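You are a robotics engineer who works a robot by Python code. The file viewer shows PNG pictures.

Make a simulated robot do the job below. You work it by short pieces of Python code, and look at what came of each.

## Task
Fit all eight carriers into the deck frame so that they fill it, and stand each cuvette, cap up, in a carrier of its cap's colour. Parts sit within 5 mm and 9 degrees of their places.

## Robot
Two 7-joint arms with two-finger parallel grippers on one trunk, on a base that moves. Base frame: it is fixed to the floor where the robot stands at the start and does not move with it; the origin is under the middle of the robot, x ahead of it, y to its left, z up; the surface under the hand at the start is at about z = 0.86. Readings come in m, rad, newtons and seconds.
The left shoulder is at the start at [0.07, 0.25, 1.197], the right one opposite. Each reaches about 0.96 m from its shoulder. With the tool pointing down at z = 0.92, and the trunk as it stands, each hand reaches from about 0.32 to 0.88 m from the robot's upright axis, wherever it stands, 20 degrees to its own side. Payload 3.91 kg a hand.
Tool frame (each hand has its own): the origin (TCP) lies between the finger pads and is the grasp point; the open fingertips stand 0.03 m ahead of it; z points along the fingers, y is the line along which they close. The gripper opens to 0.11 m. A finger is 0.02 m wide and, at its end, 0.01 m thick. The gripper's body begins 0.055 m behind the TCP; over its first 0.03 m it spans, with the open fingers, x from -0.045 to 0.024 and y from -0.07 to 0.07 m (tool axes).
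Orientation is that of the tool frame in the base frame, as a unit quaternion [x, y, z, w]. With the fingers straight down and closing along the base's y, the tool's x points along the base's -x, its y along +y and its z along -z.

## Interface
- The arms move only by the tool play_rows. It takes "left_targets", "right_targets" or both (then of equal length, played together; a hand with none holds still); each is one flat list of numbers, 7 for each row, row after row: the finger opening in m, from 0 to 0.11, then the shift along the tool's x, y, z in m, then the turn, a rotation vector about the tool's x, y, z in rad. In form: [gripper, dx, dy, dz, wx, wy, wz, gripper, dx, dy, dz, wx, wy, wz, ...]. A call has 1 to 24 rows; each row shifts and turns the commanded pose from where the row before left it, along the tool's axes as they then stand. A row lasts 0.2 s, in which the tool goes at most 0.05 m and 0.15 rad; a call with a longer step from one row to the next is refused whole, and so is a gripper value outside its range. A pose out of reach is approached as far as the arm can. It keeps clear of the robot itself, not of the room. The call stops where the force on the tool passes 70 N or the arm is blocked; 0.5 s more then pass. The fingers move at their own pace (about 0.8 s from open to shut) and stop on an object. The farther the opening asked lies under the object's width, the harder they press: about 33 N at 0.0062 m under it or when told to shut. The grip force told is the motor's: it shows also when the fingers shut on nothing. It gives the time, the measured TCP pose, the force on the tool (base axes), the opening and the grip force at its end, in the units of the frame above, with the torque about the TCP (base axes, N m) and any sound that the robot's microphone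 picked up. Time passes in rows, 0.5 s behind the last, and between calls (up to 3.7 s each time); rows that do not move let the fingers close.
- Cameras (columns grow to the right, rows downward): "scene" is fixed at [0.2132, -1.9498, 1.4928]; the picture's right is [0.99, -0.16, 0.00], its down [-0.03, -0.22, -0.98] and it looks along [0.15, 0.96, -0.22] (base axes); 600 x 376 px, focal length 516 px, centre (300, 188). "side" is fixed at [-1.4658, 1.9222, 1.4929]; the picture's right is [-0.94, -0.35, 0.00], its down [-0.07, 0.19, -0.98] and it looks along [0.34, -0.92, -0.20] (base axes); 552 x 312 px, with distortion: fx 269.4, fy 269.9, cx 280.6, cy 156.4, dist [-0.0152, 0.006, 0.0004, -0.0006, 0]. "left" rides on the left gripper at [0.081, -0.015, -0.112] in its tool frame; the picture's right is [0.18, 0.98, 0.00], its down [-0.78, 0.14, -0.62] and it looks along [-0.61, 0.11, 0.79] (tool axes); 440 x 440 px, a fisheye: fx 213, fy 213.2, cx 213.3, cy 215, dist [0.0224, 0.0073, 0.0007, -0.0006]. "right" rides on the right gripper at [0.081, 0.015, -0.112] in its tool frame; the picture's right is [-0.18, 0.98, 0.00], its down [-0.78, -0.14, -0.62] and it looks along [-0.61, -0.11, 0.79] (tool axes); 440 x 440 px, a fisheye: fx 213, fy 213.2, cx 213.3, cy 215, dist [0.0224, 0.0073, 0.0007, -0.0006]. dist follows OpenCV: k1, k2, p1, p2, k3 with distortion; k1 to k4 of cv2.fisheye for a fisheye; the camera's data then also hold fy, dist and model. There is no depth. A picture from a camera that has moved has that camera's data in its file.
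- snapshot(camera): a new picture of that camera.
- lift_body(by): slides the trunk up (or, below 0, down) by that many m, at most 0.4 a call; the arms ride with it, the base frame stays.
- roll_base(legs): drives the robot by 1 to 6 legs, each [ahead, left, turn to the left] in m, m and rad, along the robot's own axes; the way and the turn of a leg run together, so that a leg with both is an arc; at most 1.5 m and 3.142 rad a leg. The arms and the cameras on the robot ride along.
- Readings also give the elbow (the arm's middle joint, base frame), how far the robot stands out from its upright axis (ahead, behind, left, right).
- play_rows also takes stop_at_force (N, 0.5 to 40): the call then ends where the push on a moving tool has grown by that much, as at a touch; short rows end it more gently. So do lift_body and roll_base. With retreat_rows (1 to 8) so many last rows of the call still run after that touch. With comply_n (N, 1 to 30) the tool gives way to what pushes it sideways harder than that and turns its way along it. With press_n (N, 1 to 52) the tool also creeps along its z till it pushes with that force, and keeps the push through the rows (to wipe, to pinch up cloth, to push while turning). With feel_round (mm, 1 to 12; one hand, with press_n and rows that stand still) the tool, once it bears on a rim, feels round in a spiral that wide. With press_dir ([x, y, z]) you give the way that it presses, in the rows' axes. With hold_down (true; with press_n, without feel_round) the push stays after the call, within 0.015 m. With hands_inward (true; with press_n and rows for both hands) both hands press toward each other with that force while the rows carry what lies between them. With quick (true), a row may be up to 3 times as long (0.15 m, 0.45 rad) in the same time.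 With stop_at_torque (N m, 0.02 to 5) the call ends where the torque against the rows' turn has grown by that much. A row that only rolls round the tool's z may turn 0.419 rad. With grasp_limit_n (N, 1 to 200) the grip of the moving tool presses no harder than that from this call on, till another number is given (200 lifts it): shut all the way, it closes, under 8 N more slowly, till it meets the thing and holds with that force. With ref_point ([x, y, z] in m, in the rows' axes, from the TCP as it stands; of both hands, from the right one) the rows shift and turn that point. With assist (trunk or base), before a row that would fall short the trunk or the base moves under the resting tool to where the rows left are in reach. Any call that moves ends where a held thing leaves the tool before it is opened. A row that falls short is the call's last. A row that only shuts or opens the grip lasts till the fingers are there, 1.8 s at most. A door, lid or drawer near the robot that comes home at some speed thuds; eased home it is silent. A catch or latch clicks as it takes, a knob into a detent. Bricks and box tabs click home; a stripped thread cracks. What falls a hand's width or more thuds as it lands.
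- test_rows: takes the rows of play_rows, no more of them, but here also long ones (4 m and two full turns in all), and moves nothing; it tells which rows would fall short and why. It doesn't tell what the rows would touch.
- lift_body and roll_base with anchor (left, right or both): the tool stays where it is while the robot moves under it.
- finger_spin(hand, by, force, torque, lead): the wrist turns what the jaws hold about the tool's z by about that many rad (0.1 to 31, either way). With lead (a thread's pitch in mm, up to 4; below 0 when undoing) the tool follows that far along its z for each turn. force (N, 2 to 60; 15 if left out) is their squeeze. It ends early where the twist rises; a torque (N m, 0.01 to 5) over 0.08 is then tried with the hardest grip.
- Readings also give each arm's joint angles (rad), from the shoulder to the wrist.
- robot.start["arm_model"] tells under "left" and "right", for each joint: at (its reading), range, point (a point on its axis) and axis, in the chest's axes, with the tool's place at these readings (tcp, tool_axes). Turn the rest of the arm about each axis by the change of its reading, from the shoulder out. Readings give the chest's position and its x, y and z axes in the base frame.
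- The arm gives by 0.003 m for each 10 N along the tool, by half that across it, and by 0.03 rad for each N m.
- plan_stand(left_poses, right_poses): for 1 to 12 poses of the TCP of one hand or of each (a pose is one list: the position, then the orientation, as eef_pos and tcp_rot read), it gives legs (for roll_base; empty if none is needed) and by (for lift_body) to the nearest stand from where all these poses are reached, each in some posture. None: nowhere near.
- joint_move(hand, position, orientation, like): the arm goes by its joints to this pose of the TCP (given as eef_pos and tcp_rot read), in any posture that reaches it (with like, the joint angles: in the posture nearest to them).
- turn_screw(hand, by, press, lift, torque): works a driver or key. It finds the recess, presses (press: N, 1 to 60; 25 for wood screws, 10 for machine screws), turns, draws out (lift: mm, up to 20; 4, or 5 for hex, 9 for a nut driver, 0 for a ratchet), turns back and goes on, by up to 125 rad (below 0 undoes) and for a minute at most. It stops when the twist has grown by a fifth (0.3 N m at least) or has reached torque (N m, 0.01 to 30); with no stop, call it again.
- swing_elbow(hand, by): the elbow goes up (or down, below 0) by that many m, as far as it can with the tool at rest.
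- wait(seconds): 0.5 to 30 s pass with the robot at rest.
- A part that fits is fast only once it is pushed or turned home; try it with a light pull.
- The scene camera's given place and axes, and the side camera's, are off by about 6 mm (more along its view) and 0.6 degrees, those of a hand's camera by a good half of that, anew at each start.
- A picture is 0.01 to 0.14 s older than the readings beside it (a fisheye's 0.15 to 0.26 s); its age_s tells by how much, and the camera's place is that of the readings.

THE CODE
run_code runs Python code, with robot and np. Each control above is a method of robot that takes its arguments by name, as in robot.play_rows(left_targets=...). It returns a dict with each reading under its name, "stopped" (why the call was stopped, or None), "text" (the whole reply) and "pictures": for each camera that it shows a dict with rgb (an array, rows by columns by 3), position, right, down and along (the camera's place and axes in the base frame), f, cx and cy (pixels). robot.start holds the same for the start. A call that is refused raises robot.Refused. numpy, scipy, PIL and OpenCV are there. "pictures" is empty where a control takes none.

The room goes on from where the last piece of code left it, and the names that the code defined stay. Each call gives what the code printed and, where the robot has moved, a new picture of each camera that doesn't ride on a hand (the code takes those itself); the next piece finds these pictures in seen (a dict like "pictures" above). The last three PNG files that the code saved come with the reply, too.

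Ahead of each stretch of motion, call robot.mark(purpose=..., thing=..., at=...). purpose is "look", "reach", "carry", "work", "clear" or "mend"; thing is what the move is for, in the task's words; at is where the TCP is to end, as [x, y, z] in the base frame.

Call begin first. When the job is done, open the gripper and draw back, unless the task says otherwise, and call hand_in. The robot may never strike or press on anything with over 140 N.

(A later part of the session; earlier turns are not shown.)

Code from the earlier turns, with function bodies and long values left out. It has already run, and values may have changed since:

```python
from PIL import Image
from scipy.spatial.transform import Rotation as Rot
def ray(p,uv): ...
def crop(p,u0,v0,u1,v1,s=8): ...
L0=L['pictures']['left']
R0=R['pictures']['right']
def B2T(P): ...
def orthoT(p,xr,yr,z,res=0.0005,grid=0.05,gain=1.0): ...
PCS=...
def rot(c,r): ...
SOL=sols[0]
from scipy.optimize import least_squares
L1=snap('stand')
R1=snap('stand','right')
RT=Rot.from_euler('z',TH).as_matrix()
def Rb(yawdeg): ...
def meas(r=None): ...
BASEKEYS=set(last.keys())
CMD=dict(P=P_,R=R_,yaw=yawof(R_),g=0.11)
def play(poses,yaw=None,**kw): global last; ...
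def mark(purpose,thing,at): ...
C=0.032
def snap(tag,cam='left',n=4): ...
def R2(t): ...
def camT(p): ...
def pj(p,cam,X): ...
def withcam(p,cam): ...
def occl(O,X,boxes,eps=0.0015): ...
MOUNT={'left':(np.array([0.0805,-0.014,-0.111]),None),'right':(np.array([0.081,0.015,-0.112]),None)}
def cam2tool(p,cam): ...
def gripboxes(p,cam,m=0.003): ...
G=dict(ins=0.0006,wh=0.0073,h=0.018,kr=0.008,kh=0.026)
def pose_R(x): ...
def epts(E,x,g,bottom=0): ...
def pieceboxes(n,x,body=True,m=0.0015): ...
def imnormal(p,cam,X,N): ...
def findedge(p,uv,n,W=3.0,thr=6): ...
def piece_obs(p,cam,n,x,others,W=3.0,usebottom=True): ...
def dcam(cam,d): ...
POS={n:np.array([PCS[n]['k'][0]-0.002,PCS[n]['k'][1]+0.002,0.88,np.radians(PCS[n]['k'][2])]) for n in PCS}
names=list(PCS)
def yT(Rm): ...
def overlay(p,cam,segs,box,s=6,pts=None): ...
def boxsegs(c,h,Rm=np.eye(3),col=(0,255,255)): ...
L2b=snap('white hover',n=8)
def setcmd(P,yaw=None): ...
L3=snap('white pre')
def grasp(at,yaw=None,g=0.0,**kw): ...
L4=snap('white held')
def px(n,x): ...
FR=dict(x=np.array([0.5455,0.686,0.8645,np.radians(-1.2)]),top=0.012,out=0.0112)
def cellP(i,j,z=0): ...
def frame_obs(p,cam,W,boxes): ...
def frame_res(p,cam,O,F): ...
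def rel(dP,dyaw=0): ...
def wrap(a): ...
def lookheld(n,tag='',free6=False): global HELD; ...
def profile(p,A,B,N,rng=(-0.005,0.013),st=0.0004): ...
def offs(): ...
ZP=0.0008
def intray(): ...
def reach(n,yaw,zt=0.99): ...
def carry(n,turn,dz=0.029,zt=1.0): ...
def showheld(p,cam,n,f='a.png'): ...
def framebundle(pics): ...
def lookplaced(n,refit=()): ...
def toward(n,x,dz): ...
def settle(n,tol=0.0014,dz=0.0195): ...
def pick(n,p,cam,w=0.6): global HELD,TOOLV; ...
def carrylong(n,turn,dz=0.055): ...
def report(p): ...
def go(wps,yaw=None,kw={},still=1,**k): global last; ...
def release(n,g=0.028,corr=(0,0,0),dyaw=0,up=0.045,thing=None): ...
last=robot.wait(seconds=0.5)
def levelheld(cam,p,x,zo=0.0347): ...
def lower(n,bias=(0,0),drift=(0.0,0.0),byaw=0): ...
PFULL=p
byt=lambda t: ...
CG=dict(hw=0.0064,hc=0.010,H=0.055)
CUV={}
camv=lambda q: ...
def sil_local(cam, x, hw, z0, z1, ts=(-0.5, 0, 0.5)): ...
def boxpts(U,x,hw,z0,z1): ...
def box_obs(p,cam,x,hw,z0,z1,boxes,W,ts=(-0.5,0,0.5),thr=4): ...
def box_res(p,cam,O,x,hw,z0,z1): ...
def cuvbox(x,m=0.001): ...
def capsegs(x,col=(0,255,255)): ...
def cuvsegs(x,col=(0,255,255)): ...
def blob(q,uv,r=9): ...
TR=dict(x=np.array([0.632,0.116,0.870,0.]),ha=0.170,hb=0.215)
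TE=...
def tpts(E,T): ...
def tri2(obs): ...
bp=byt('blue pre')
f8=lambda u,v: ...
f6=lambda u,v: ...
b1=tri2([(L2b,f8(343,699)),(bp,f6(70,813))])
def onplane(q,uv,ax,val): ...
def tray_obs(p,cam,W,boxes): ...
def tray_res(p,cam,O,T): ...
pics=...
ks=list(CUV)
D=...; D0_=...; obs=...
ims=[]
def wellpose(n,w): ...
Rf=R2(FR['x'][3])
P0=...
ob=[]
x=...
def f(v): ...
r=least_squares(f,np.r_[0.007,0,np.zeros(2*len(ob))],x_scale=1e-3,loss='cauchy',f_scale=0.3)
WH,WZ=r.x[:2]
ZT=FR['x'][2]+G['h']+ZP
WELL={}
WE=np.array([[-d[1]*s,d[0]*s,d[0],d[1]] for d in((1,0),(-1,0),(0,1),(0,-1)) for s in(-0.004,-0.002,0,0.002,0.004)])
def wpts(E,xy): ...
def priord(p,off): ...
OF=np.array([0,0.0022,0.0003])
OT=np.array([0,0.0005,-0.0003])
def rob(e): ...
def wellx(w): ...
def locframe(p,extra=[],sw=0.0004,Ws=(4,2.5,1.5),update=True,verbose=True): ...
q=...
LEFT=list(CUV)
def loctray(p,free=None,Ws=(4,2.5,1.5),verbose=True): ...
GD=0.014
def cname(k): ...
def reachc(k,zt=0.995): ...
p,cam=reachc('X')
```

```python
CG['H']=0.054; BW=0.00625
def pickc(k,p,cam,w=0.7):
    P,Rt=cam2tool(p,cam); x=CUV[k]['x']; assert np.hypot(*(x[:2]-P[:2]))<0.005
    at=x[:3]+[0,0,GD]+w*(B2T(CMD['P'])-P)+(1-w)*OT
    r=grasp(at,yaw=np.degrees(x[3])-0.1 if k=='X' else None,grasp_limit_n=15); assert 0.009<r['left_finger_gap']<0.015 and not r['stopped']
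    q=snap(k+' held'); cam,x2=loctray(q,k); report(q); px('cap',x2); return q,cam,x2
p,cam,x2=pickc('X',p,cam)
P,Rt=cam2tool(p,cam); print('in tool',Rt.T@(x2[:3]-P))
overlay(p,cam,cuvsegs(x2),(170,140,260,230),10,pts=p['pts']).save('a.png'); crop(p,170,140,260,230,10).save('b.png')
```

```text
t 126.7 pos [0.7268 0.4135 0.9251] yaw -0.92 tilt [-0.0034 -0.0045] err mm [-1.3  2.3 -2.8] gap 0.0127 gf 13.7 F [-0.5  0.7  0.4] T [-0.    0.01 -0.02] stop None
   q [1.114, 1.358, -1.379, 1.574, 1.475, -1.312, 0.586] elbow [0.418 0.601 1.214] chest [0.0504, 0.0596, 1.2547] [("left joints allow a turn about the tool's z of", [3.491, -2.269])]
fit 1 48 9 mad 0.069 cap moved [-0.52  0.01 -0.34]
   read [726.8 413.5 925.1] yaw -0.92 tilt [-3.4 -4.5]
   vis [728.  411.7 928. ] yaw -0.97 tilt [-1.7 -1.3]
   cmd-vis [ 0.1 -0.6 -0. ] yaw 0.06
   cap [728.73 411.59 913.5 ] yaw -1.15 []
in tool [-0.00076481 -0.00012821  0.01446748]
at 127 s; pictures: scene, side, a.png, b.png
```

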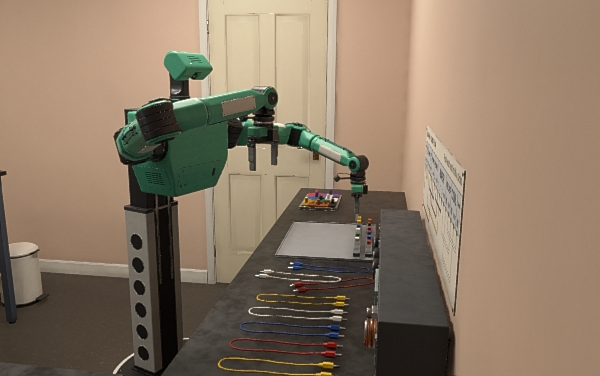

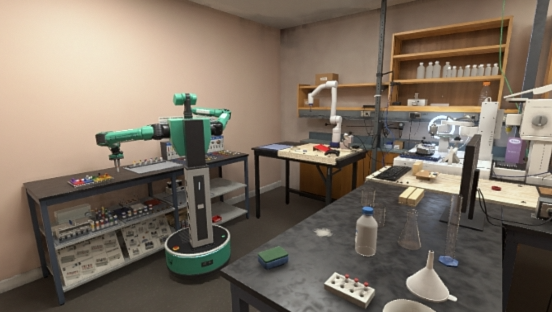

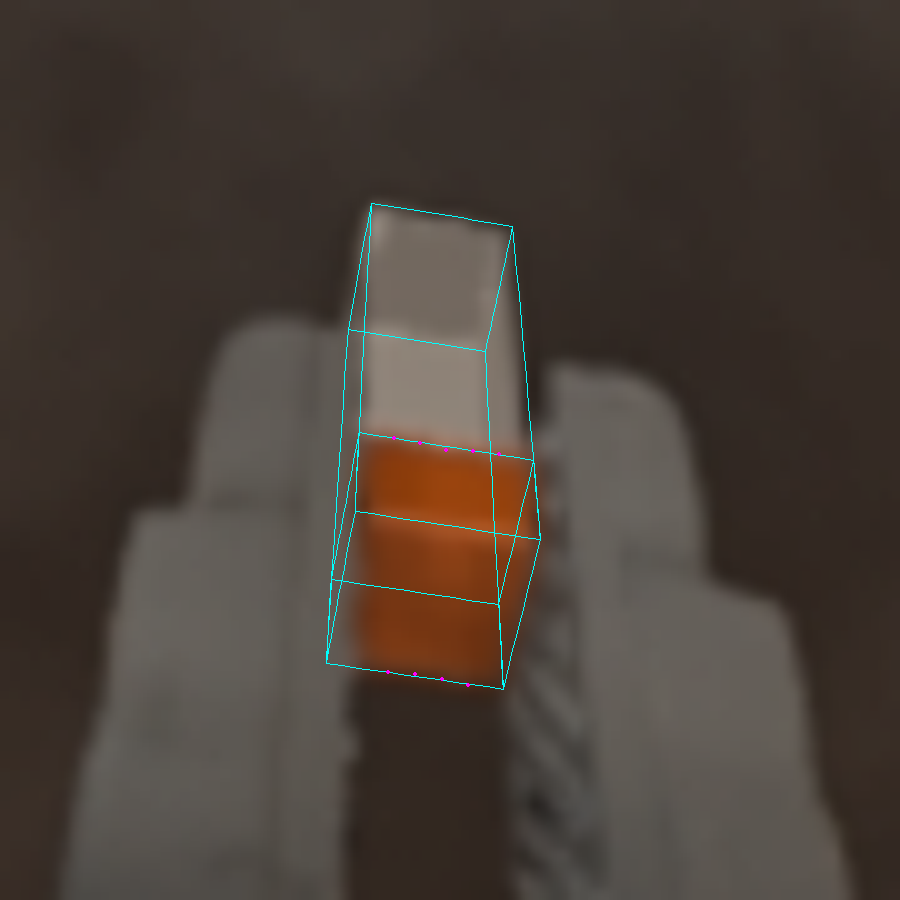

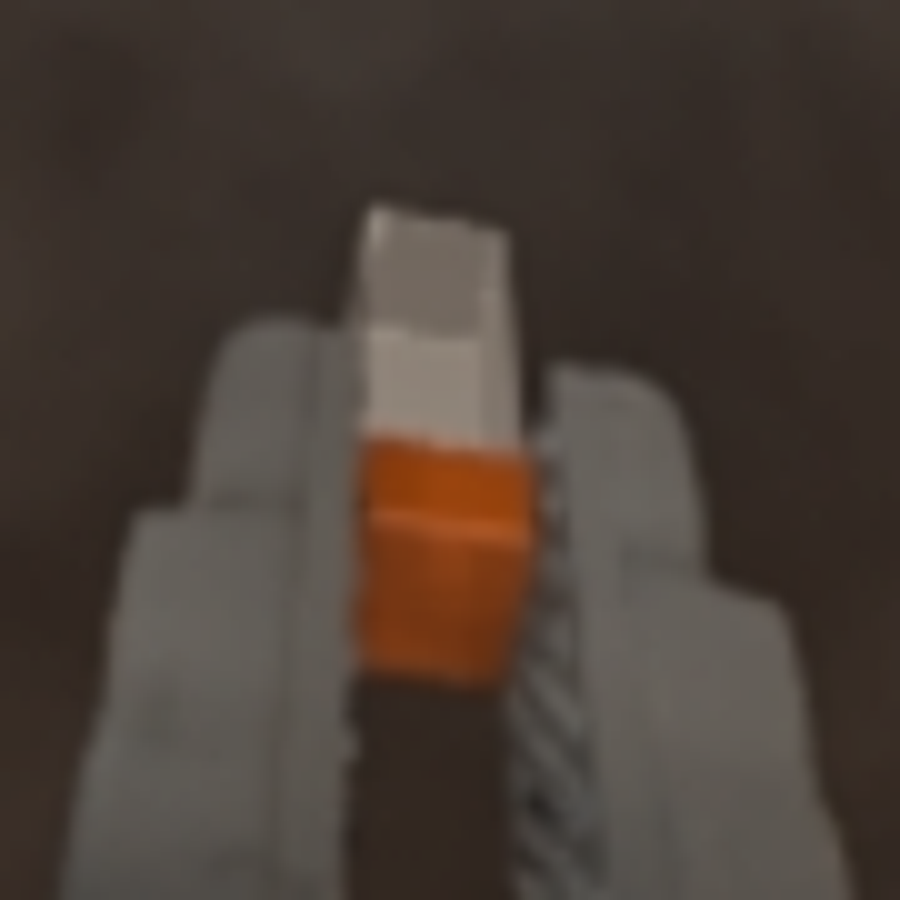

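```python
def fitfoot(p,foot,bw=None,W=2.0,far=False,verbose=True):
    cam=MOUNT['left']; E=[[1,t,0,1,0,0,1,0] for t in(-.6,-.3,0,.3,.6)]+[[1,1,-z,0,1,0,0,1] for z in(.003,.006,.009,.012)]+[[t,-1,0,0,-1,1,0,0] for t in(.7,.4,.1,-.2)]
    if far: E+=[[-1,t,0,-1,0,0,1,0] for t in(-.3,0,.3,.6)]
    E=np.array(E,float); pts=lambda v,b: np.c_[E[:,:2]*b+v[:2],E[:,2]+foot[2]]
    X=pts(foot,BW); uv=pj(p,cam,X); t=pj(p,cam,X+1e-4*E[:,5:8])-uv; t/=np.linalg.norm(t,axis=1,keepdims=True); n=np.c_[-t[:,1],t[:,0]]
    n*=np.sign(((pj(p,cam,X+1e-4*np.c_[E[:,3:5],0*E[:,0]])-uv)*n).sum(1))[:,None]
    m,ok,st=findedge(p,uv,n,W,2.5)
    r=least_squares(lambda v:np.r_[rob(((pj(p,cam,pts(v,v[2]))-m)*n).sum(1)[ok]),(v[:2]-foot[:2])/0.0007,(v[2]-BW)/(0.001 if far else 0.00003)],np.r_[foot[:2],BW],x_scale=1e-3)
    if verbose: print('  foot prior',np.round(foot*1000,2),'fit',np.round(r.x*1000,2),'edges px',np.round(np.where(ok,((m-uv)*n).sum(1),np.nan),1))
    return np.r_[r.x[:2],foot[2]]
def footfrom(p,cam,x):
    P,Rt=cam2tool(p,cam); f=Rt.T@(x[:3]-[0,0,CG['H']]-P); f[1]=-0.0001; return f
FOOT=footfrom(p,cam,x2); fitfoot(p,FOOT,far=True)
def carryc(k,w,hov=0.010,zt=1.015):
    LEFT.remove(k); yw=np.degrees(FR['x'][3])-0.05; Rt=RT.T@Rb(yw); q=B2T(CMD['P'])
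    at=np.r_[WELL[w]['xy'],ZT+hov]-Rt@FOOT+OF; assert WELL[w]['col']==CUV[k]['col'] and not WELL[w]['full']
    mark('carry',cname(k),at-[0,0,hov+0.0167])
    return go([(q[0],q[1],zt),(at[0],at[1],zt),at],yaw=yw,rad=[(0.045,0.06),(0.06,0.035)],turn=(0.2,0.8),acc=0.016)
def lookfoot(k,w,tag):
    p=snap(k+tag)
    def ex(cam):
        P,Rt=cam2tool(p,cam); return [(P+Rt@(FOOT-[0,0,CG['H']/2]),np.array([0.008,0.008,CG['H']/2+0.001]),Rt)]
    cam=locframe(p,ex); report(p); P,Rt=cam2tool(p,cam); return p,cam,P,Rt
def showfoot(p,cam,w,f='a.png'):
    P,Rt=cam2tool(p,cam); S=boxsegs(P+Rt@FOOT,[BW,BW,0],Rt)+boxsegs(np.r_[WELL[w]['xy'],ZT-WZ],[WH,WH,0],R2(FR['x'][3]),(0,255,0))
    A=np.array(overlay(p,cam,S,(180,130,250,215),8)); B=np.array(crop(p,180,130,250,215,8)); Image.fromarray(np.hstack([A,B])).save(f)
carryc('X',(3,1),zt=1.0)
p,cam,P,Rt=lookfoot('X',(3,1),' over'); f2=fitfoot(p,FOOT)
print('foot off',np.round((P+Rt@f2-np.r_[WELL[(3,1)]['xy'],ZT])*1000,2)); showfoot(p,cam,(3,1)); overlay(p,cam,[],(40,0,400,260),4,pts=p['pts']).save('b.png')
```

```text
foot prior [-0.85 -0.1  68.47] fit [-0.71 -0.43  6.11] edges px [-0.1 -0.3 -0.1  0.  -0.4 -0.3 -0.3 -0.4 -0.5  0.3  0.4  0.5  0.2 -0.7
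 -0.4 -0.3 -0.5]
rows 10
t 129.2 pos [0.5709 0.6081 0.9607] yaw -0.92 tilt [-0.0034 -0.0045] err mm [-2.9  1.9 -1.3] gap 0.0127 gf 13.2 F [-0.  -0.6 -0.3] T [ 0.03 -0.04 -0.03] stop None
   q [1.086, 1.897, -1.529, 1.773, 1.646, -1.129, 0.23] elbow [0.239 0.67  1.307] chest [0.0496, 0.0598, 1.2572] [("left joints allow a turn about the tool's z of", [3.142, -2.793])]
fit 166 412 mad 0.120 31:6(-0.5,-0.2) 11:20(-0.1,0.5) 03:20(-0.2,0.1) 12:20(-0.1,0.3) 22:20(-0.2,0.5) 26:20(-0.1,0.1) 07:20(-0.1,0.2) 36:20(0.1,0.4) 43:20(0.0,-0.2) 46:20(0.4,0.5) 32:20(-0.7,-0.1) 25:20(-0.3,0.6) 04:20(0.1,0.5)
   read [570.9 608.1 960.7] yaw -0.92 tilt [-3.4 -4.5]
   vis [573.2 604.8 962.5] yaw -0.95 tilt [-1.1 -3.5]
   cmd-vis [ 0.5  1.5 -0.5] yaw -0.18
  foot prior [-0.85 -0.1  68.47] fit [-1.03 -0.54  6.25] edges px [-0.3 -0.3 -0.1 -0.  -0.3 -0.6 -0.5 -0.5 -0.2  0.3  0.7  0.7  0.6]
foot off [-0.44  0.05 10.82]
at 129 s; pictures: scene, side, a.png, b.png
```

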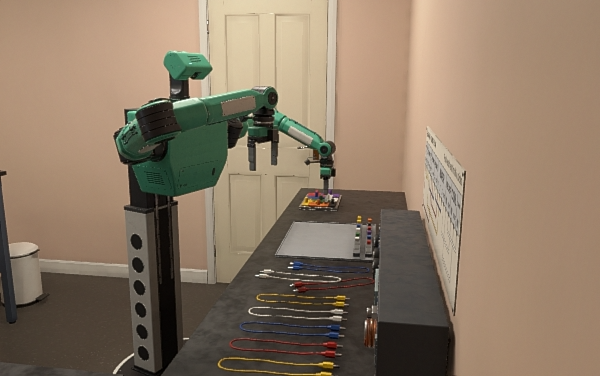

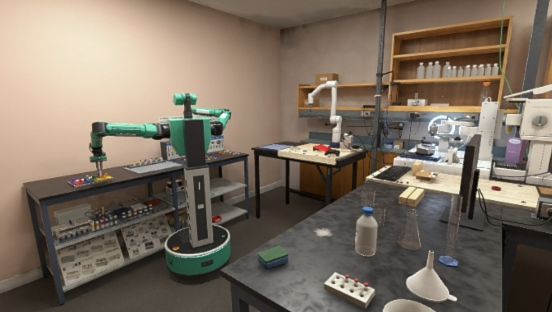

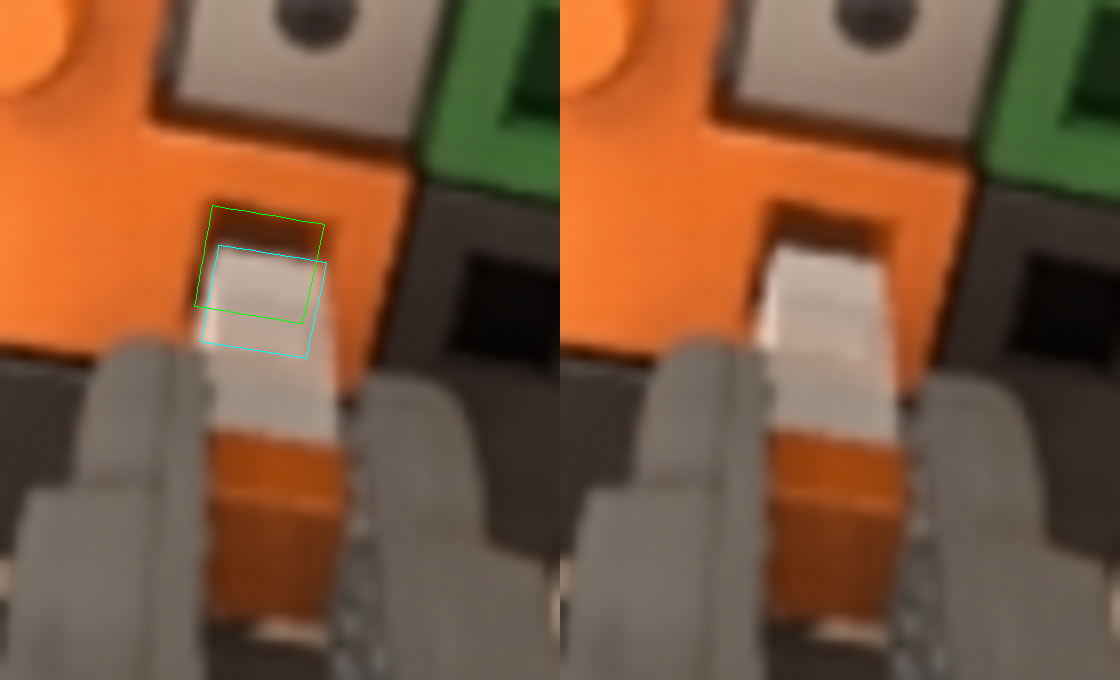

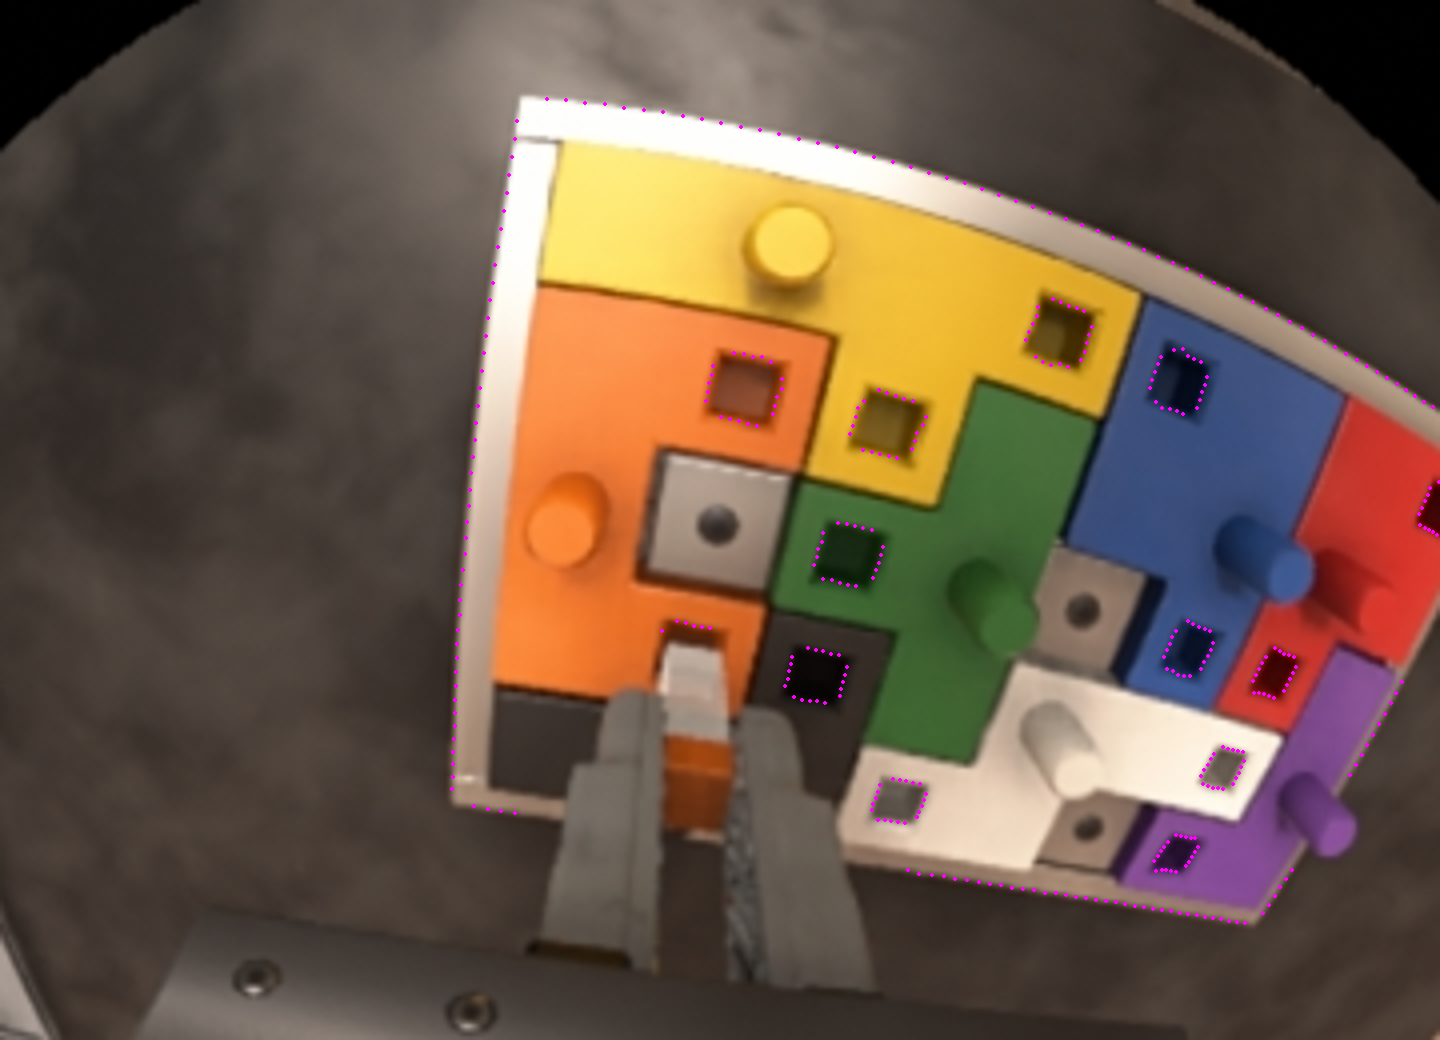

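```python
BW=0.00612
def insert(k,w,P,Rt,wt=0.7):
    off=B2T(CMD['P'])-P; offe=wt*off+(1-wt)*OF; z0=B2T(CMD['P'])[2]
    at=np.r_[WELL[w]['xy'],FR['x'][2]-0.0008]-Rt@FOOT+offe; H=z0-at[2]; free=H-0.0175; assert np.hypot(*(at-B2T(CMD['P']))[:2])<0.004
    ps=[(RT@np.r_[at[:2],z0-dz],CMD['R'],0.0) for dz in(free*0.35,free*0.8,free+0.002,free+0.006,free+0.011,H-0.002,H,H)]
    r=play(ps,stop_at_force=5)
    p,cam,P2,Rt2=lookfoot(k,w,' in'); e=P2+Rt2@FOOT-np.r_[WELL[w]['xy'],FR['x'][2]]; print('foot vs well floor',np.round(e*1000,2))
    if r['stopped']: q=B2T(CMD['P']); setcmd((q[0],q[1],P2[2]+OF[2]-0.0005))
    return p,cam,e
FOOT=fitfoot(p,FOOT)
p,cam,e=insert('X',(3,1),P,Rt); showfoot(p,cam,(3,1))
```

```text
foot prior [-0.85 -0.1  68.47] fit [-0.89 -0.51  6.13] edges px [-0.2 -0.1  0.   0.1 -0.1 -0.4 -0.3 -0.3 -0.   0.5  0.9  0.8  0.7]
t 131.1 pos [0.5715 0.608  0.9372] yaw -0.92 tilt [-0.0054 -0.0048] err mm [-2.7  1.6  3.2] gap 0.0127 gf 14.3 F [-1.2 -0.6  1.2] T [0.02 0.02 0.01] stop stopped in row 7 (left hand): the force on the tool changed by as much as was asked; the commanded pose now lies on the row's line, as far along as the tool got
   q [1.065, 1.868, -1.566, 1.751, 1.641, -1.073, 0.232] elbow [0.252 0.67  1.303] chest [0.0494, 0.0596, 1.2572] [("left joints allow a turn about the tool's z of", [3.142, -2.793]), ('stopped in row 7 (left hand)', "the force on the tool changed by as much as was asked; the commanded pose now lies on the row's line, as far along as the tool got")]
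fit 141 372 mad 0.134 31:0(-0.0,0.0) 11:19(0.8,0.2) 03:20(-0.2,-0.1) 12:20(-0.2,0.0) 22:20(0.1,0.1) 26:20(-0.2,0.1) 07:20(-0.0,0.1) 36:20(0.1,0.2) 43:17(0.2,-0.3) 46:20(0.6,0.4) 32:15(0.0,0.2) 25:20(-0.4,0.6) 04:20(-0.2,0.0)
   read [571.5 608.  937.2] yaw -0.92 tilt [-5.4 -4.8]
   vis [574.3 604.9 939. ] yaw -1.00 tilt [-0.1 -4.2]
   cmd-vis [-0.1  1.5 -5. ] yaw -0.12
foot vs well floor [0.52 0.13 3.97]
at 131 s; pictures: scene, side, a.png
```

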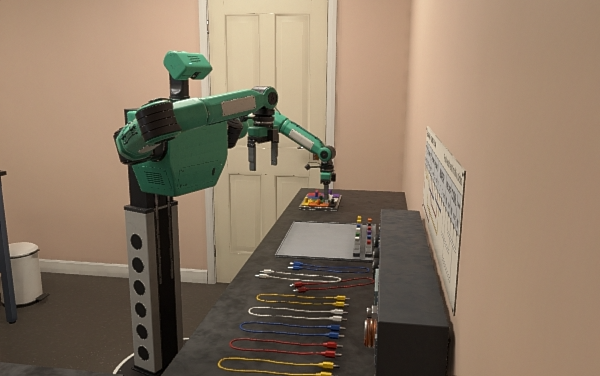

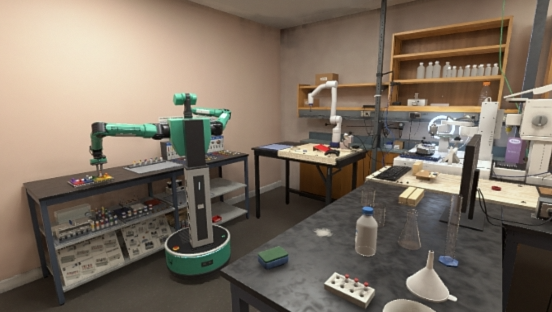

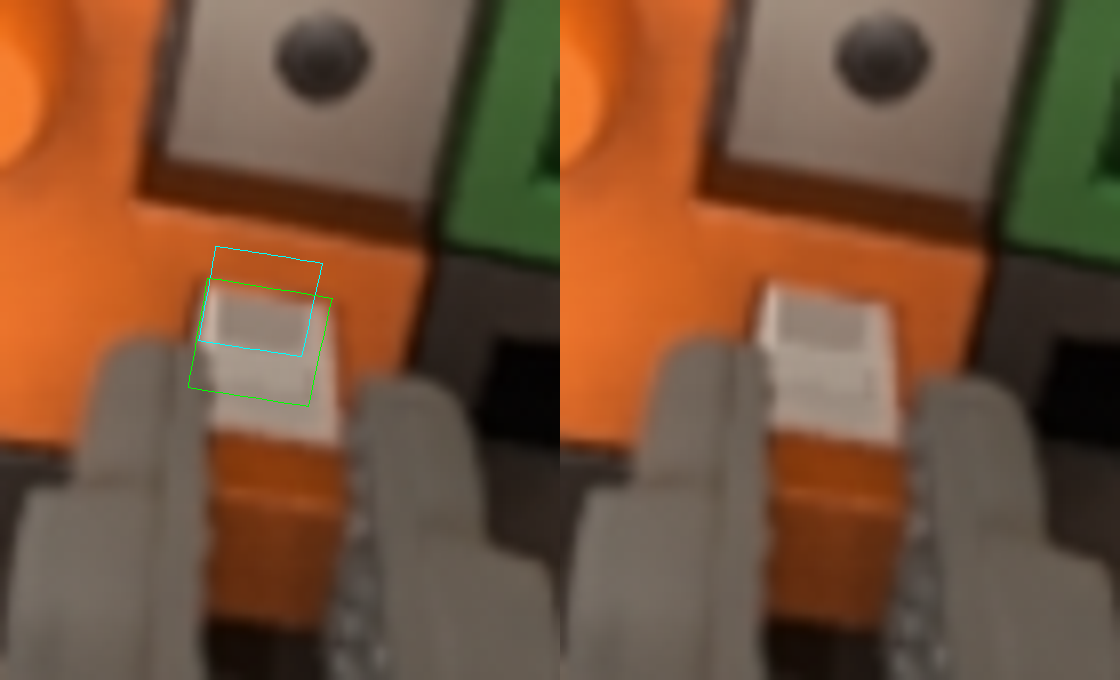

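```python
WF=0.0035
def wellx(w): return np.r_[WELL[w]['xy'],FR['x'][2]+WF+CG['H'],FR['x'][3]]
def fitcap(p,cam,x,others=[]):
    x=x.copy()
    for W in(4,2.5,1.5):
        O=box_obs(p,cam,x,CG['hw'],0,CG['hc'],gripboxes(p,cam,0.0005)+others,W,ts=(-.6,-.3,0,.3,.6)); x0=x.copy()
        r=least_squares(lambda v:np.r_[rob(box_res(p,cam,O,x0+[0,v[0],v[1],0],CG['hw'],0,CG['hc'])),v/0.003],np.zeros(2),x_scale=1e-3); x=x0+[0,r.x[0],r.x[1],0]
    return x,len(O)
def releasec(k,w):
    release(None,g=0.020,up=0.04,thing=cname(k)); WELL[w]['full']=True
    p=snap(k+' placed'); cam=locframe(p); x,n=fitcap(p,cam,wellx(w),[cuvbox(wellx(m)) for m in WELL if WELL[m]['full'] and m!=w]); print('cap vs expected',np.round((x-wellx(w))[:3]*1000,1),n); return p,cam
def showall(p,cam,f='b.png'): overlay(p,cam,sum([capsegs(wellx(w)) for w in WELL if WELL[w]['full']],[]),(40,0,400,260),4).save(f)
p,cam=releasec('X',(3,1)); showall(p,cam)
q=byt('purple pre'); overlay(q,camv(q),boxsegs(np.array(P0['green'][:3])+R2(P0['green'][3])@[-C,0,-0.007],[WH,WH,0.006],R2(P0['green'][3]))+boxsegs(np.array(P0['purple'][:3])+[-C,-C,-0.007],[WH,WH,0.006]),(160,10,230,150),7).save('a.png')
```

```text
t 132.7 pos [0.5719 0.6068 0.9748] yaw -0.92 tilt [-0.0054 -0.0048] err mm [-2.3  0.4 -4. ] gap 0.0197 gf 0.2 F [ 0.  -0.1  0.1] T [-0.02  0.    0.01] stop None
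   q [1.077, 1.911, -1.487, 1.784, 1.658, -1.162, 0.227] elbow [0.234 0.672 1.314] chest [0.0496, 0.0597, 1.2572] [("left joints allow a turn about the tool's z of", [3.142, -2.793])]
fit 179 417 mad 0.125 11:20(0.2,-0.5) 03:20(0.2,0.2) 12:20(0.0,0.1) 22:20(-0.1,0.2) 26:20(-0.3,0.0) 07:20(-0.0,0.2) 36:20(-0.1,0.3) 43:18(0.1,-0.2) 46:20(0.3,0.3) 32:20(-0.1,-0.2) 25:20(-0.4,0.7) 04:20(-0.1,0.3)
cap vs expected [0.  0.6 2. ] 26
at 133 s; pictures: scene, side, b.png, a.png
```

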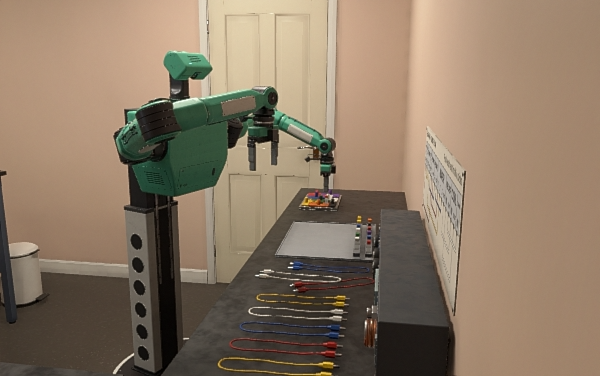

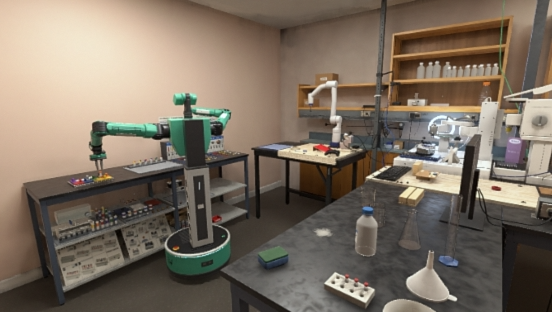

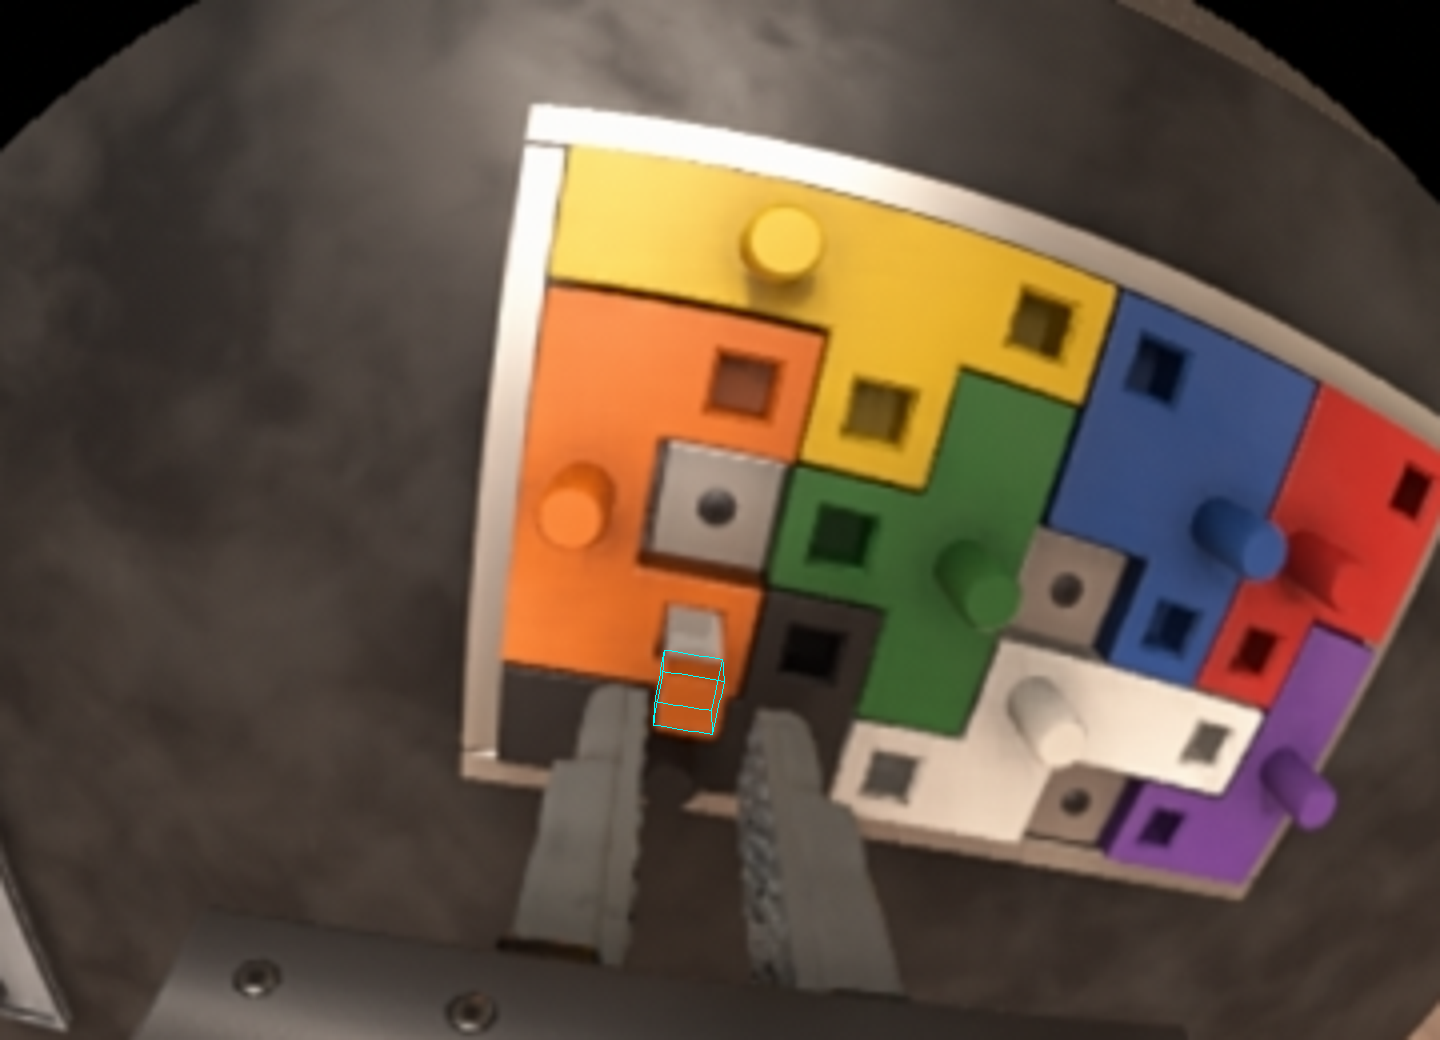

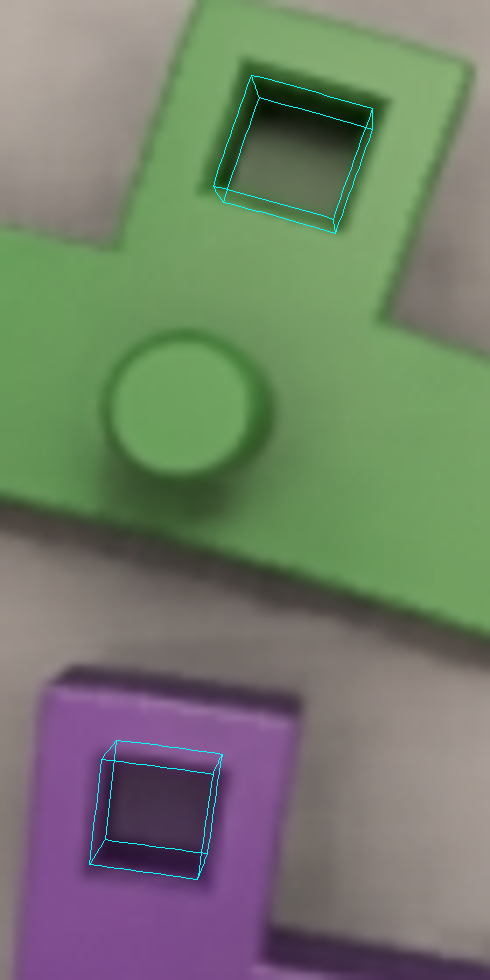

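```python
WF=0.004; WELL[(3,1)]['xy']+=[0.0005,0.0004]
def insert(k,w,P,Rt,wt=0.7):
    off=B2T(CMD['P'])-P; offe=wt*off+(1-wt)*OF; z0=B2T(CMD['P'])[2]
    at=np.r_[WELL[w]['xy'],FR['x'][2]+WF-0.0013]-Rt@FOOT+offe; H=z0-at[2]; free=H-0.014; assert np.hypot(*(at-B2T(CMD['P']))[:2])<0.004
    ps=[(RT@np.r_[at[:2],z0-dz],CMD['R'],0.0) for dz in(free*0.35,free*0.8,free+0.002,free+0.006,free+0.0105,H-0.001,H,H)]
    r=play(ps,stop_at_force=5)
    p,cam,P2,Rt2=lookfoot(k,w,' in'); e=P2+Rt2@FOOT-np.r_[WELL[w]['xy'],FR['x'][2]+WF]; print('foot vs well floor',np.round(e*1000,2))
    if r['stopped']: q=B2T(CMD['P']); setcmd((q[0],q[1],P2[2]-0.0005))
    return p,cam,e
def footfrom(p,cam,x):
    P,Rt=cam2tool(p,cam); f=Rt.T@(x[:3]-[0,0,CG['H']]-P); f[1]=-0.00045; return f
def status(r=None):
    r=r or last; P,Rm=meas(r)
    print('t',r['time'],'pos',np.round(B2T(P),4),'gap',r['left_finger_gap'],'gf',r['left_gripper_force'],'F',np.round(B2T(r['left_ft_force']),1),'stop',(r['stopped'] or '')[:60],[(k,r[k]) for k in r if k not in BASEKEYS and 'joints allow' not in k and 'stopped' not in k])
def report(p):
    V=cam2tool(p,camv(p)); print('   cmd-vis',np.round((B2T(p['cmd']['P'])-V[0])*1000,1),'yaw %.2f'%np.degrees(wrap(np.radians(p['cmd']['yaw']-yT(V[1])))),'tilt',np.round(V[1][:2,2]*1000,1))
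OF=np.array([0,0.002,0.0])
def docuv(k,w,f='a.png'):
    global FOOT,p,cam,P,Rt
    print('=====',k,w); ims=[]
    def add(S):
        ims.append(np.array(overlay(p,cam,S,(165,115,265,225),3))); Image.fromarray(np.hstack(ims)).save(f)
    p,cam=reachc(k); add(capsegs(CUV[k]['x']))
    p,cam,x2=pickc(k,p,cam); FOOT=footfrom(p,cam,x2); add(capsegs(x2))
    r=carryc(k,w); assert not r['stopped'] and r['left_finger_gap']>0.01
    p,cam,P,Rt=lookfoot(k,w,' over'); f2=fitfoot(p,FOOT)
    add(boxsegs(P+Rt@f2,[BW,BW,0],Rt)+boxsegs(np.r_[WELL[w]['xy'],ZT-WZ],[WH,WH,0],R2(FR['x'][3]),(0,255,0)))
    assert np.abs(f2-FOOT).max()<0.0012
    FOOT=0.6*f2+0.4*FOOT; print('foot off',np.round((P+Rt@FOOT-np.r_[WELL[w]['xy'],ZT])*1000,2))
    p,cam,e=insert(k,w,P,Rt); add([]); assert e[2]<0.0025
    WELL[w]['xy']+=0.6*e[:2]
    p,cam=releasec(k,w); add(capsegs(wellx(w)))
docuv('F5',(1,2)); showall(p,cam)
```

```text
===== F5 (1, 2)
rows 12
t 135.7 pos [0.742  0.2581 0.9583] gap 0.0308 gf 0.1 F [-0.3 -0.4 -0.3] stop  []
fit 36 176 30 mad 0.092 cap moved [-0.04  0.09 -0.07]
   cmd-vis [ 0.9  0.5 -0.3] yaw 0.09 tilt [-1.2 -1.6]
   cap [743.36 257.39 919.9 ] yaw -0.37 []
t 138.0 pos [0.7426 0.2587 0.9324] gap 0.0126 gf 14.4 F [0.5 0.1 0.7] stop  []
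fit 33 142 9 mad 0.075 cap moved [-0.37 -0.    0.38]
   cmd-vis [ 0.9  0.3 -0.3] yaw 0.04 tilt [ 5.2 -1.3]
   cap [742.98 257.39 919.9 ] yaw 0.01 []
rows 15
t 141.7 pos [0.5094 0.6417 0.9599] gap 0.0125 gf 14.9 F [ 0.7 -0.5  0.3] stop  []
fit 64 214 mad 0.111 11:16(0.4,-0.5) 03:19(-0.2,-0.2) 12:5(0.1,-0.0) 22:0(0.0,-0.0) 26:19(-0.0,0.1) 07:20(-0.2,0.2) 36:20(-0.1,0.0) 43:0(-0.0,-0.0) 46:13(0.4,0.2) 32:0(0.0,0.0) 25:20(-0.3,0.4) 04:18(-0.1,-0.5)
   cmd-vis [ 1.   2.4 -0.5] yaw -0.38 tilt [-1.7 -2.4]
  foot prior [ 0.46 -0.45 68.06] fit [ 0.14 -0.76  6.13] edges px [-0.5 -0.3 -0.2 -0.4 -0.4 -0.5 -0.4 -0.3  0.1  0.3  0.6  0.5  0.5]
foot off [-0.9  -0.72 10.53]
t 143.4 pos [0.5105 0.6414 0.9346] gap 0.0125 gf 14.0 F [ 0.9 -0.1  1.3] stop  []
fit 35 172 mad 0.119 11:20(-0.2,0.7) 03:20(0.5,-0.1) 12:0(-0.0,-0.0) 22:0(-0.0,0.0) 26:17(-0.0,-0.1) 07:20(-0.3,0.2) 36:20(0.2,0.1) 43:0(0.0,0.0) 46:0(-0.0,0.0) 32:0(-0.0,-0.0) 25:20(-0.1,0.2) 04:20(-0.0,-0.3)
   cmd-vis [0.2 2.9 0.1] yaw -0.36 tilt [-0.1  1.1]
foot vs well floor [ 0.57 -0.35 -1.8 ]
t 145.0 pos [0.5103 0.6424 0.9743] gap 0.0196 gf 0.0 F [ 0.7 -0.6 -0.8] stop  []
fit 68 247 mad 0.115 11:20(-0.0,0.2) 03:20(0.2,-0.1) 22:4(0.1,-0.4) 26:20(-0.2,-0.4) 07:20(-0.3,0.1) 36:20(0.2,-0.1) 43:7(-0.0,-0.2) 46:20(0.3,0.3) 32:8(0.2,0.5) 25:20(-0.5,0.1) 04:20(-0.0,-0.0)
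cap vs expected [ 0.  -0.1  0. ] 28
at 145 s; pictures: scene, side, a.png, b.png
```

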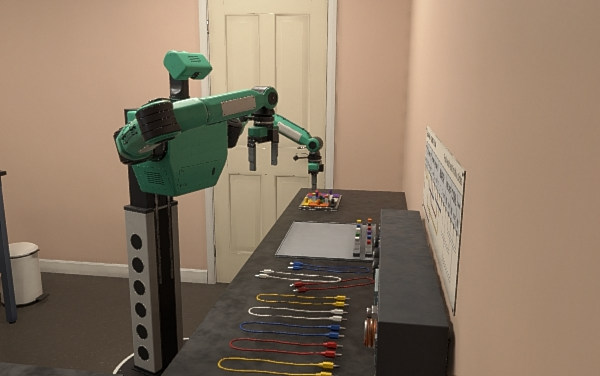

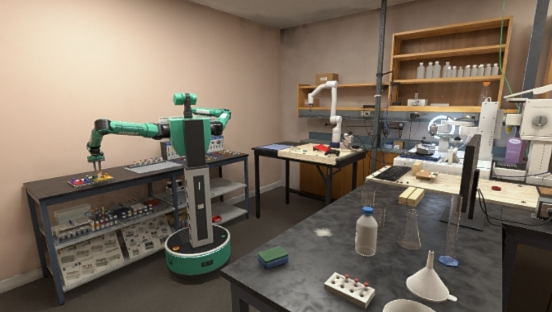

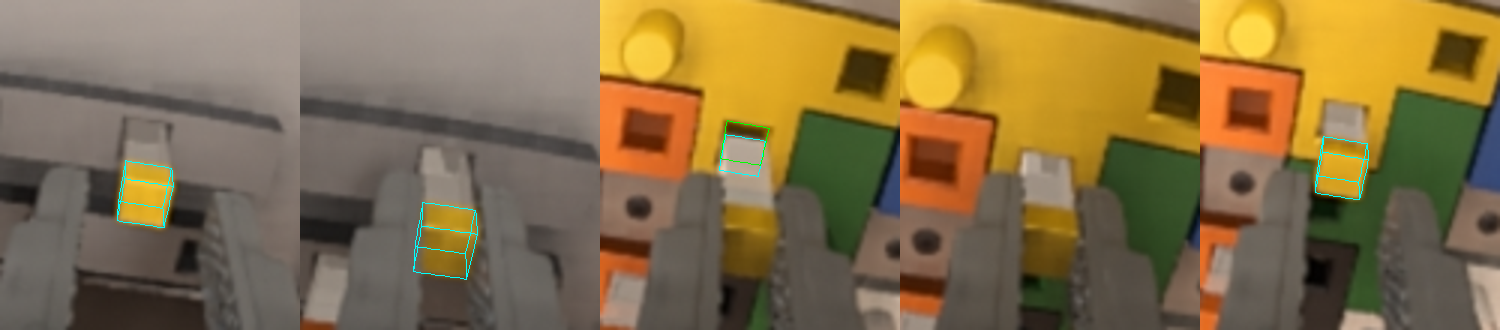

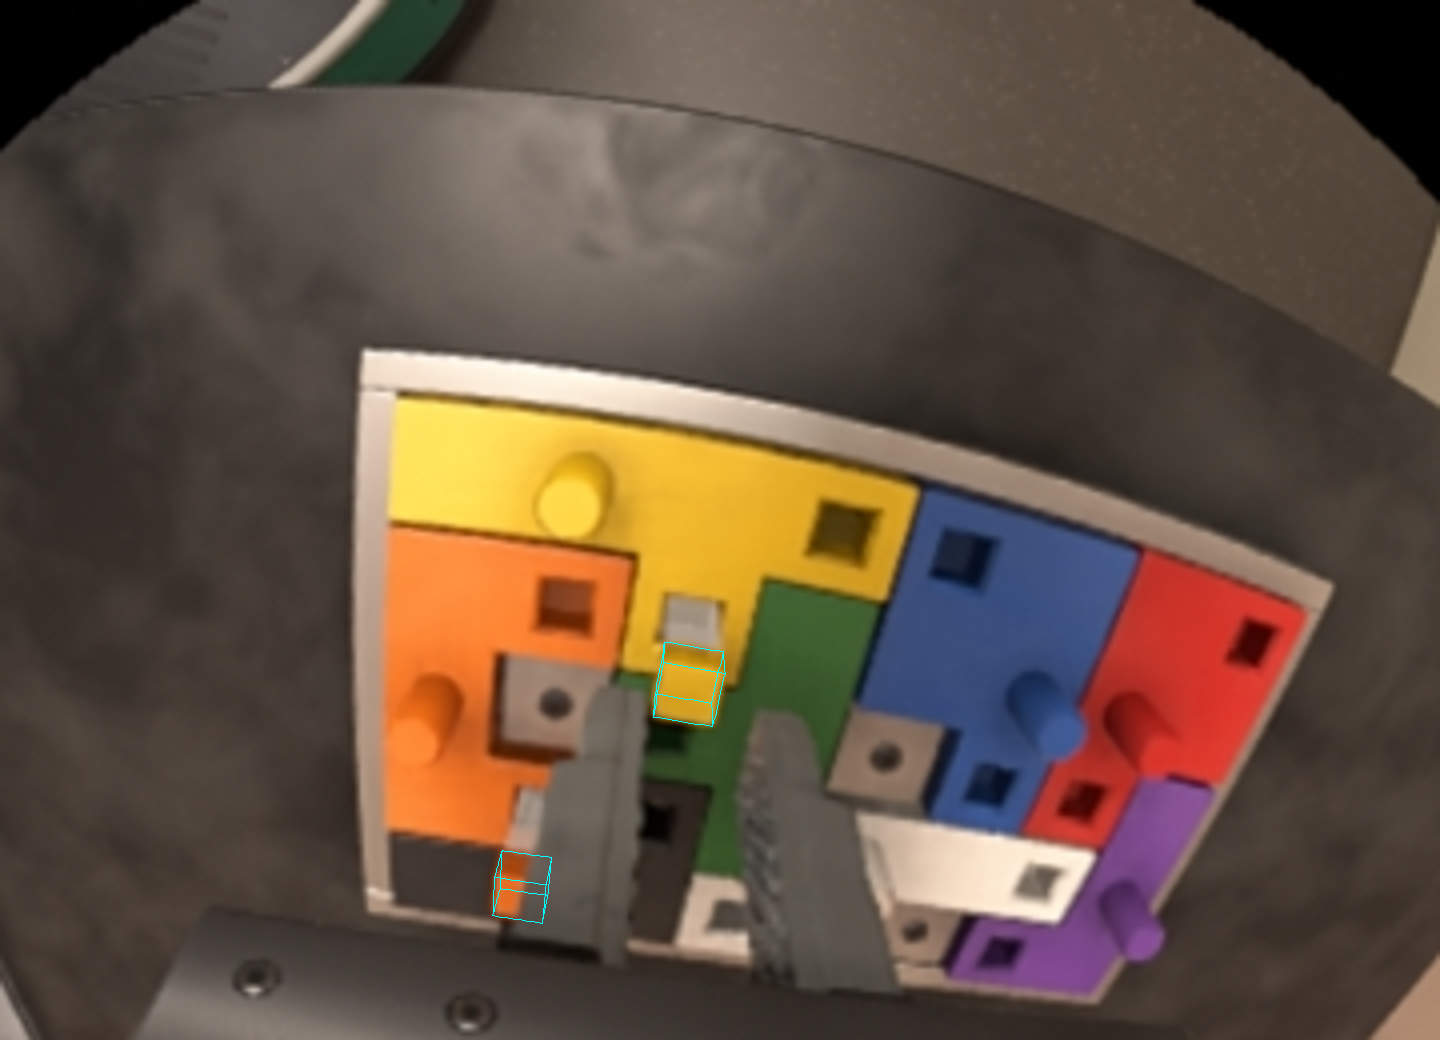

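```python
docuv('F4',(0,3),'a.png'); docuv('F3',(2,5),'c.png'); showall(p,cam)
```

```text
===== F4 (0, 3)
rows 14
t 149.0 pos [0.7402 0.2039 0.9571] gap 0.0298 gf 0.0 F [-0.2  0.4 -1.1] stop  []
fit 42 197 30 mad 0.099 cap moved [0.   0.14 0.05]
   cmd-vis [0.3 0.6 0.2] yaw -0.03 tilt [ 0.2 -3.6]
   cap [743.12 201.4  919.9 ] yaw -0.25 []
t 151.4 pos [0.7414 0.2043 0.9309] gap 0.0129 gf 14.7 F [-0.9 -1.4  1.3] stop  []
fit 40 151 9 mad 0.085 cap moved [-0.32 -0.   -0.03]
   cmd-vis [ 1.1 -1.   0.3] yaw -0.05 tilt [-0.3 -3.2]
   cap [742.8 201.4 919.9] yaw -0.28 []
rows 17
t 155.4 pos [0.4776 0.6758 0.9592] gap 0.0129 gf 14.9 F [ 0.3 -0.   0.4] stop  []
fit 50 154 mad 0.106 11:20(0.0,-0.0) 03:5(-0.4,0.0) 22:0(-0.0,-0.0) 26:18(-0.1,-0.3) 07:20(-0.4,-0.3) 36:13(0.4,-0.2) 43:0(0.0,-0.0) 46:0(0.0,-0.0) 32:7(0.4,0.6) 25:3(0.0,0.5) 04:18(0.0,-0.2)
   cmd-vis [1.3 1.2 1. ] yaw 0.01 tilt [-3.5  2.3]
  foot prior [-0.57 -0.45 67.79] fit [-0.37 -1.16  6.13] edges px [ 0.2 -0.   0.1  0.3  0.4 -0.8 -0.3 -0.3 -0.2  0.9  0.9  0.9  1.1]
foot off [-1.63  0.52  9.  ]
t 157.2 pos [0.4798 0.6751 0.9343] gap 0.0129 gf 14.8 F [ 0.5 -0.5  0. ] stop  []
fit 44 115 mad 0.083 11:16(0.1,-0.1) 03:0(-0.0,0.0) 22:0(0.0,0.0) 26:15(0.2,-0.2) 07:20(-0.4,-0.0) 36:0(-0.0,0.0) 43:0(0.0,-0.0) 46:0(0.0,0.0) 32:0(-0.0,0.0) 25:3(0.2,0.3) 04:17(0.0,0.1)
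   cmd-vis [0.4 1.7 0.6] yaw -0.01 tilt [-1.6  2.3]
foot vs well floor [ 0.66 -0.26 -1.22]
t 158.8 pos [0.4781 0.6752 0.976 ] gap 0.0199 gf 0.0 F [-0.1 -0.6  1.2] stop  []
fit 53 140 mad 0.087 11:20(0.3,0.2) 22:0(-0.0,0.0) 26:18(-0.1,-0.2) 07:20(-0.4,-0.4) 36:9(0.2,-0.3) 43:0(0.0,0.0) 46:0(0.0,0.0) 32:0(-0.0,0.0) 25:0(-0.0,0.0) 04:20(0.1,0.0)
cap vs expected [0.  0.1 0.5] 24
===== F3 (2, 5)
rows 16
t 162.4 pos [0.7415 0.1465 0.9582] gap 0.0298 gf 0.2 F [0.3 0.2 0.2] stop  []
fit 54 211 30 mad 0.107 cap moved [-0.06  0.03  0.44]
   cmd-vis [-0.5  1.2 -4.5] yaw 0.35 tilt [-1.3 -1. ]
   cap [742.78 145.25 919.9 ] yaw 0.14 []
t 165.1 pos [0.7404 0.1492 0.9286] gap 0.0127 gf 16.0 F [-0.1  0.1  1.3] stop  []
fit 40 154 9 mad 0.103 cap moved [-0.17 -0.    0.02]
   cmd-vis [ 0.6 -0.   0.1] yaw 0.41 tilt [ 0.3 -2.3]
   cap [742.61 145.25 919.9 ] yaw 0.15 []
rows 19
t 170.1 pos [0.5441 0.7384 0.9545] gap 0.0127 gf 16.3 F [-0.6  0.6  0.4] stop  []
fit 128 261 mad 0.096 11:11(-0.0,-0.2) 22:20(1.1,0.5) 26:20(-0.4,-0.8) 07:19(-0.6,-0.7) 36:0(0.0,0.0) 43:18(0.4,0.2) 46:0(0.0,-0.0) 32:20(0.5,0.3) 25:10(-0.3,-0.5) 04:15(0.3,-0.8)
   cmd-vis [-1.2 -0.4  2.3] yaw 0.00 tilt [-3.1 -6.8]
  foot prior [-0.77 -0.45 64.63] fit [-0.44 -0.65  6.13] edges px [ 0.1  0.3  0.5  0.4  0.3 -0.  -0.   0.   0.3  0.9  0.8  0.7  0.9]
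foot off [0.81 1.86 7.67]
t 171.8 pos [0.5427 0.7372 0.932 ] gap 0.0127 gf 15.6 F [-0.1 -0.3  0.1] stop  []
fit 113 236 mad 0.103 11:12(0.1,-0.2) 22:20(0.2,0.0) 26:19(0.1,0.3) 07:19(0.2,0.2) 36:0(-0.0,0.0) 43:20(0.4,-0.3) 46:0(0.0,-0.0) 32:20(0.6,0.2) 25:0(0.0,-0.0) 04:13(-0.2,-0.6)
   cmd-vis [-0.8  1.3  1.4] yaw 0.03 tilt [-3.2 -6.4]
foot vs well floor [-0.03 -1.01 -1.08]
t 173.4 pos [0.5432 0.7358 0.9736] gap 0.0191 gf 0.0 F [ 0.  -0.1 -0.1] stop  []
fit 159 291 mad 0.107 11:14(-0.1,-0.0) 22:20(-0.0,-0.3) 26:20(-0.2,-0.3) 07:20(0.1,-0.3) 36:0(0.0,0.0) 43:20(0.3,-0.2) 46:0(-0.0,0.0) 32:20(0.4,0.1) 04:18(0.2,-0.1)
cap vs expected [ 0.  -0.3 -2.2] 28
at 173 s; pictures: scene, side, a.png, c.png, b.png
```

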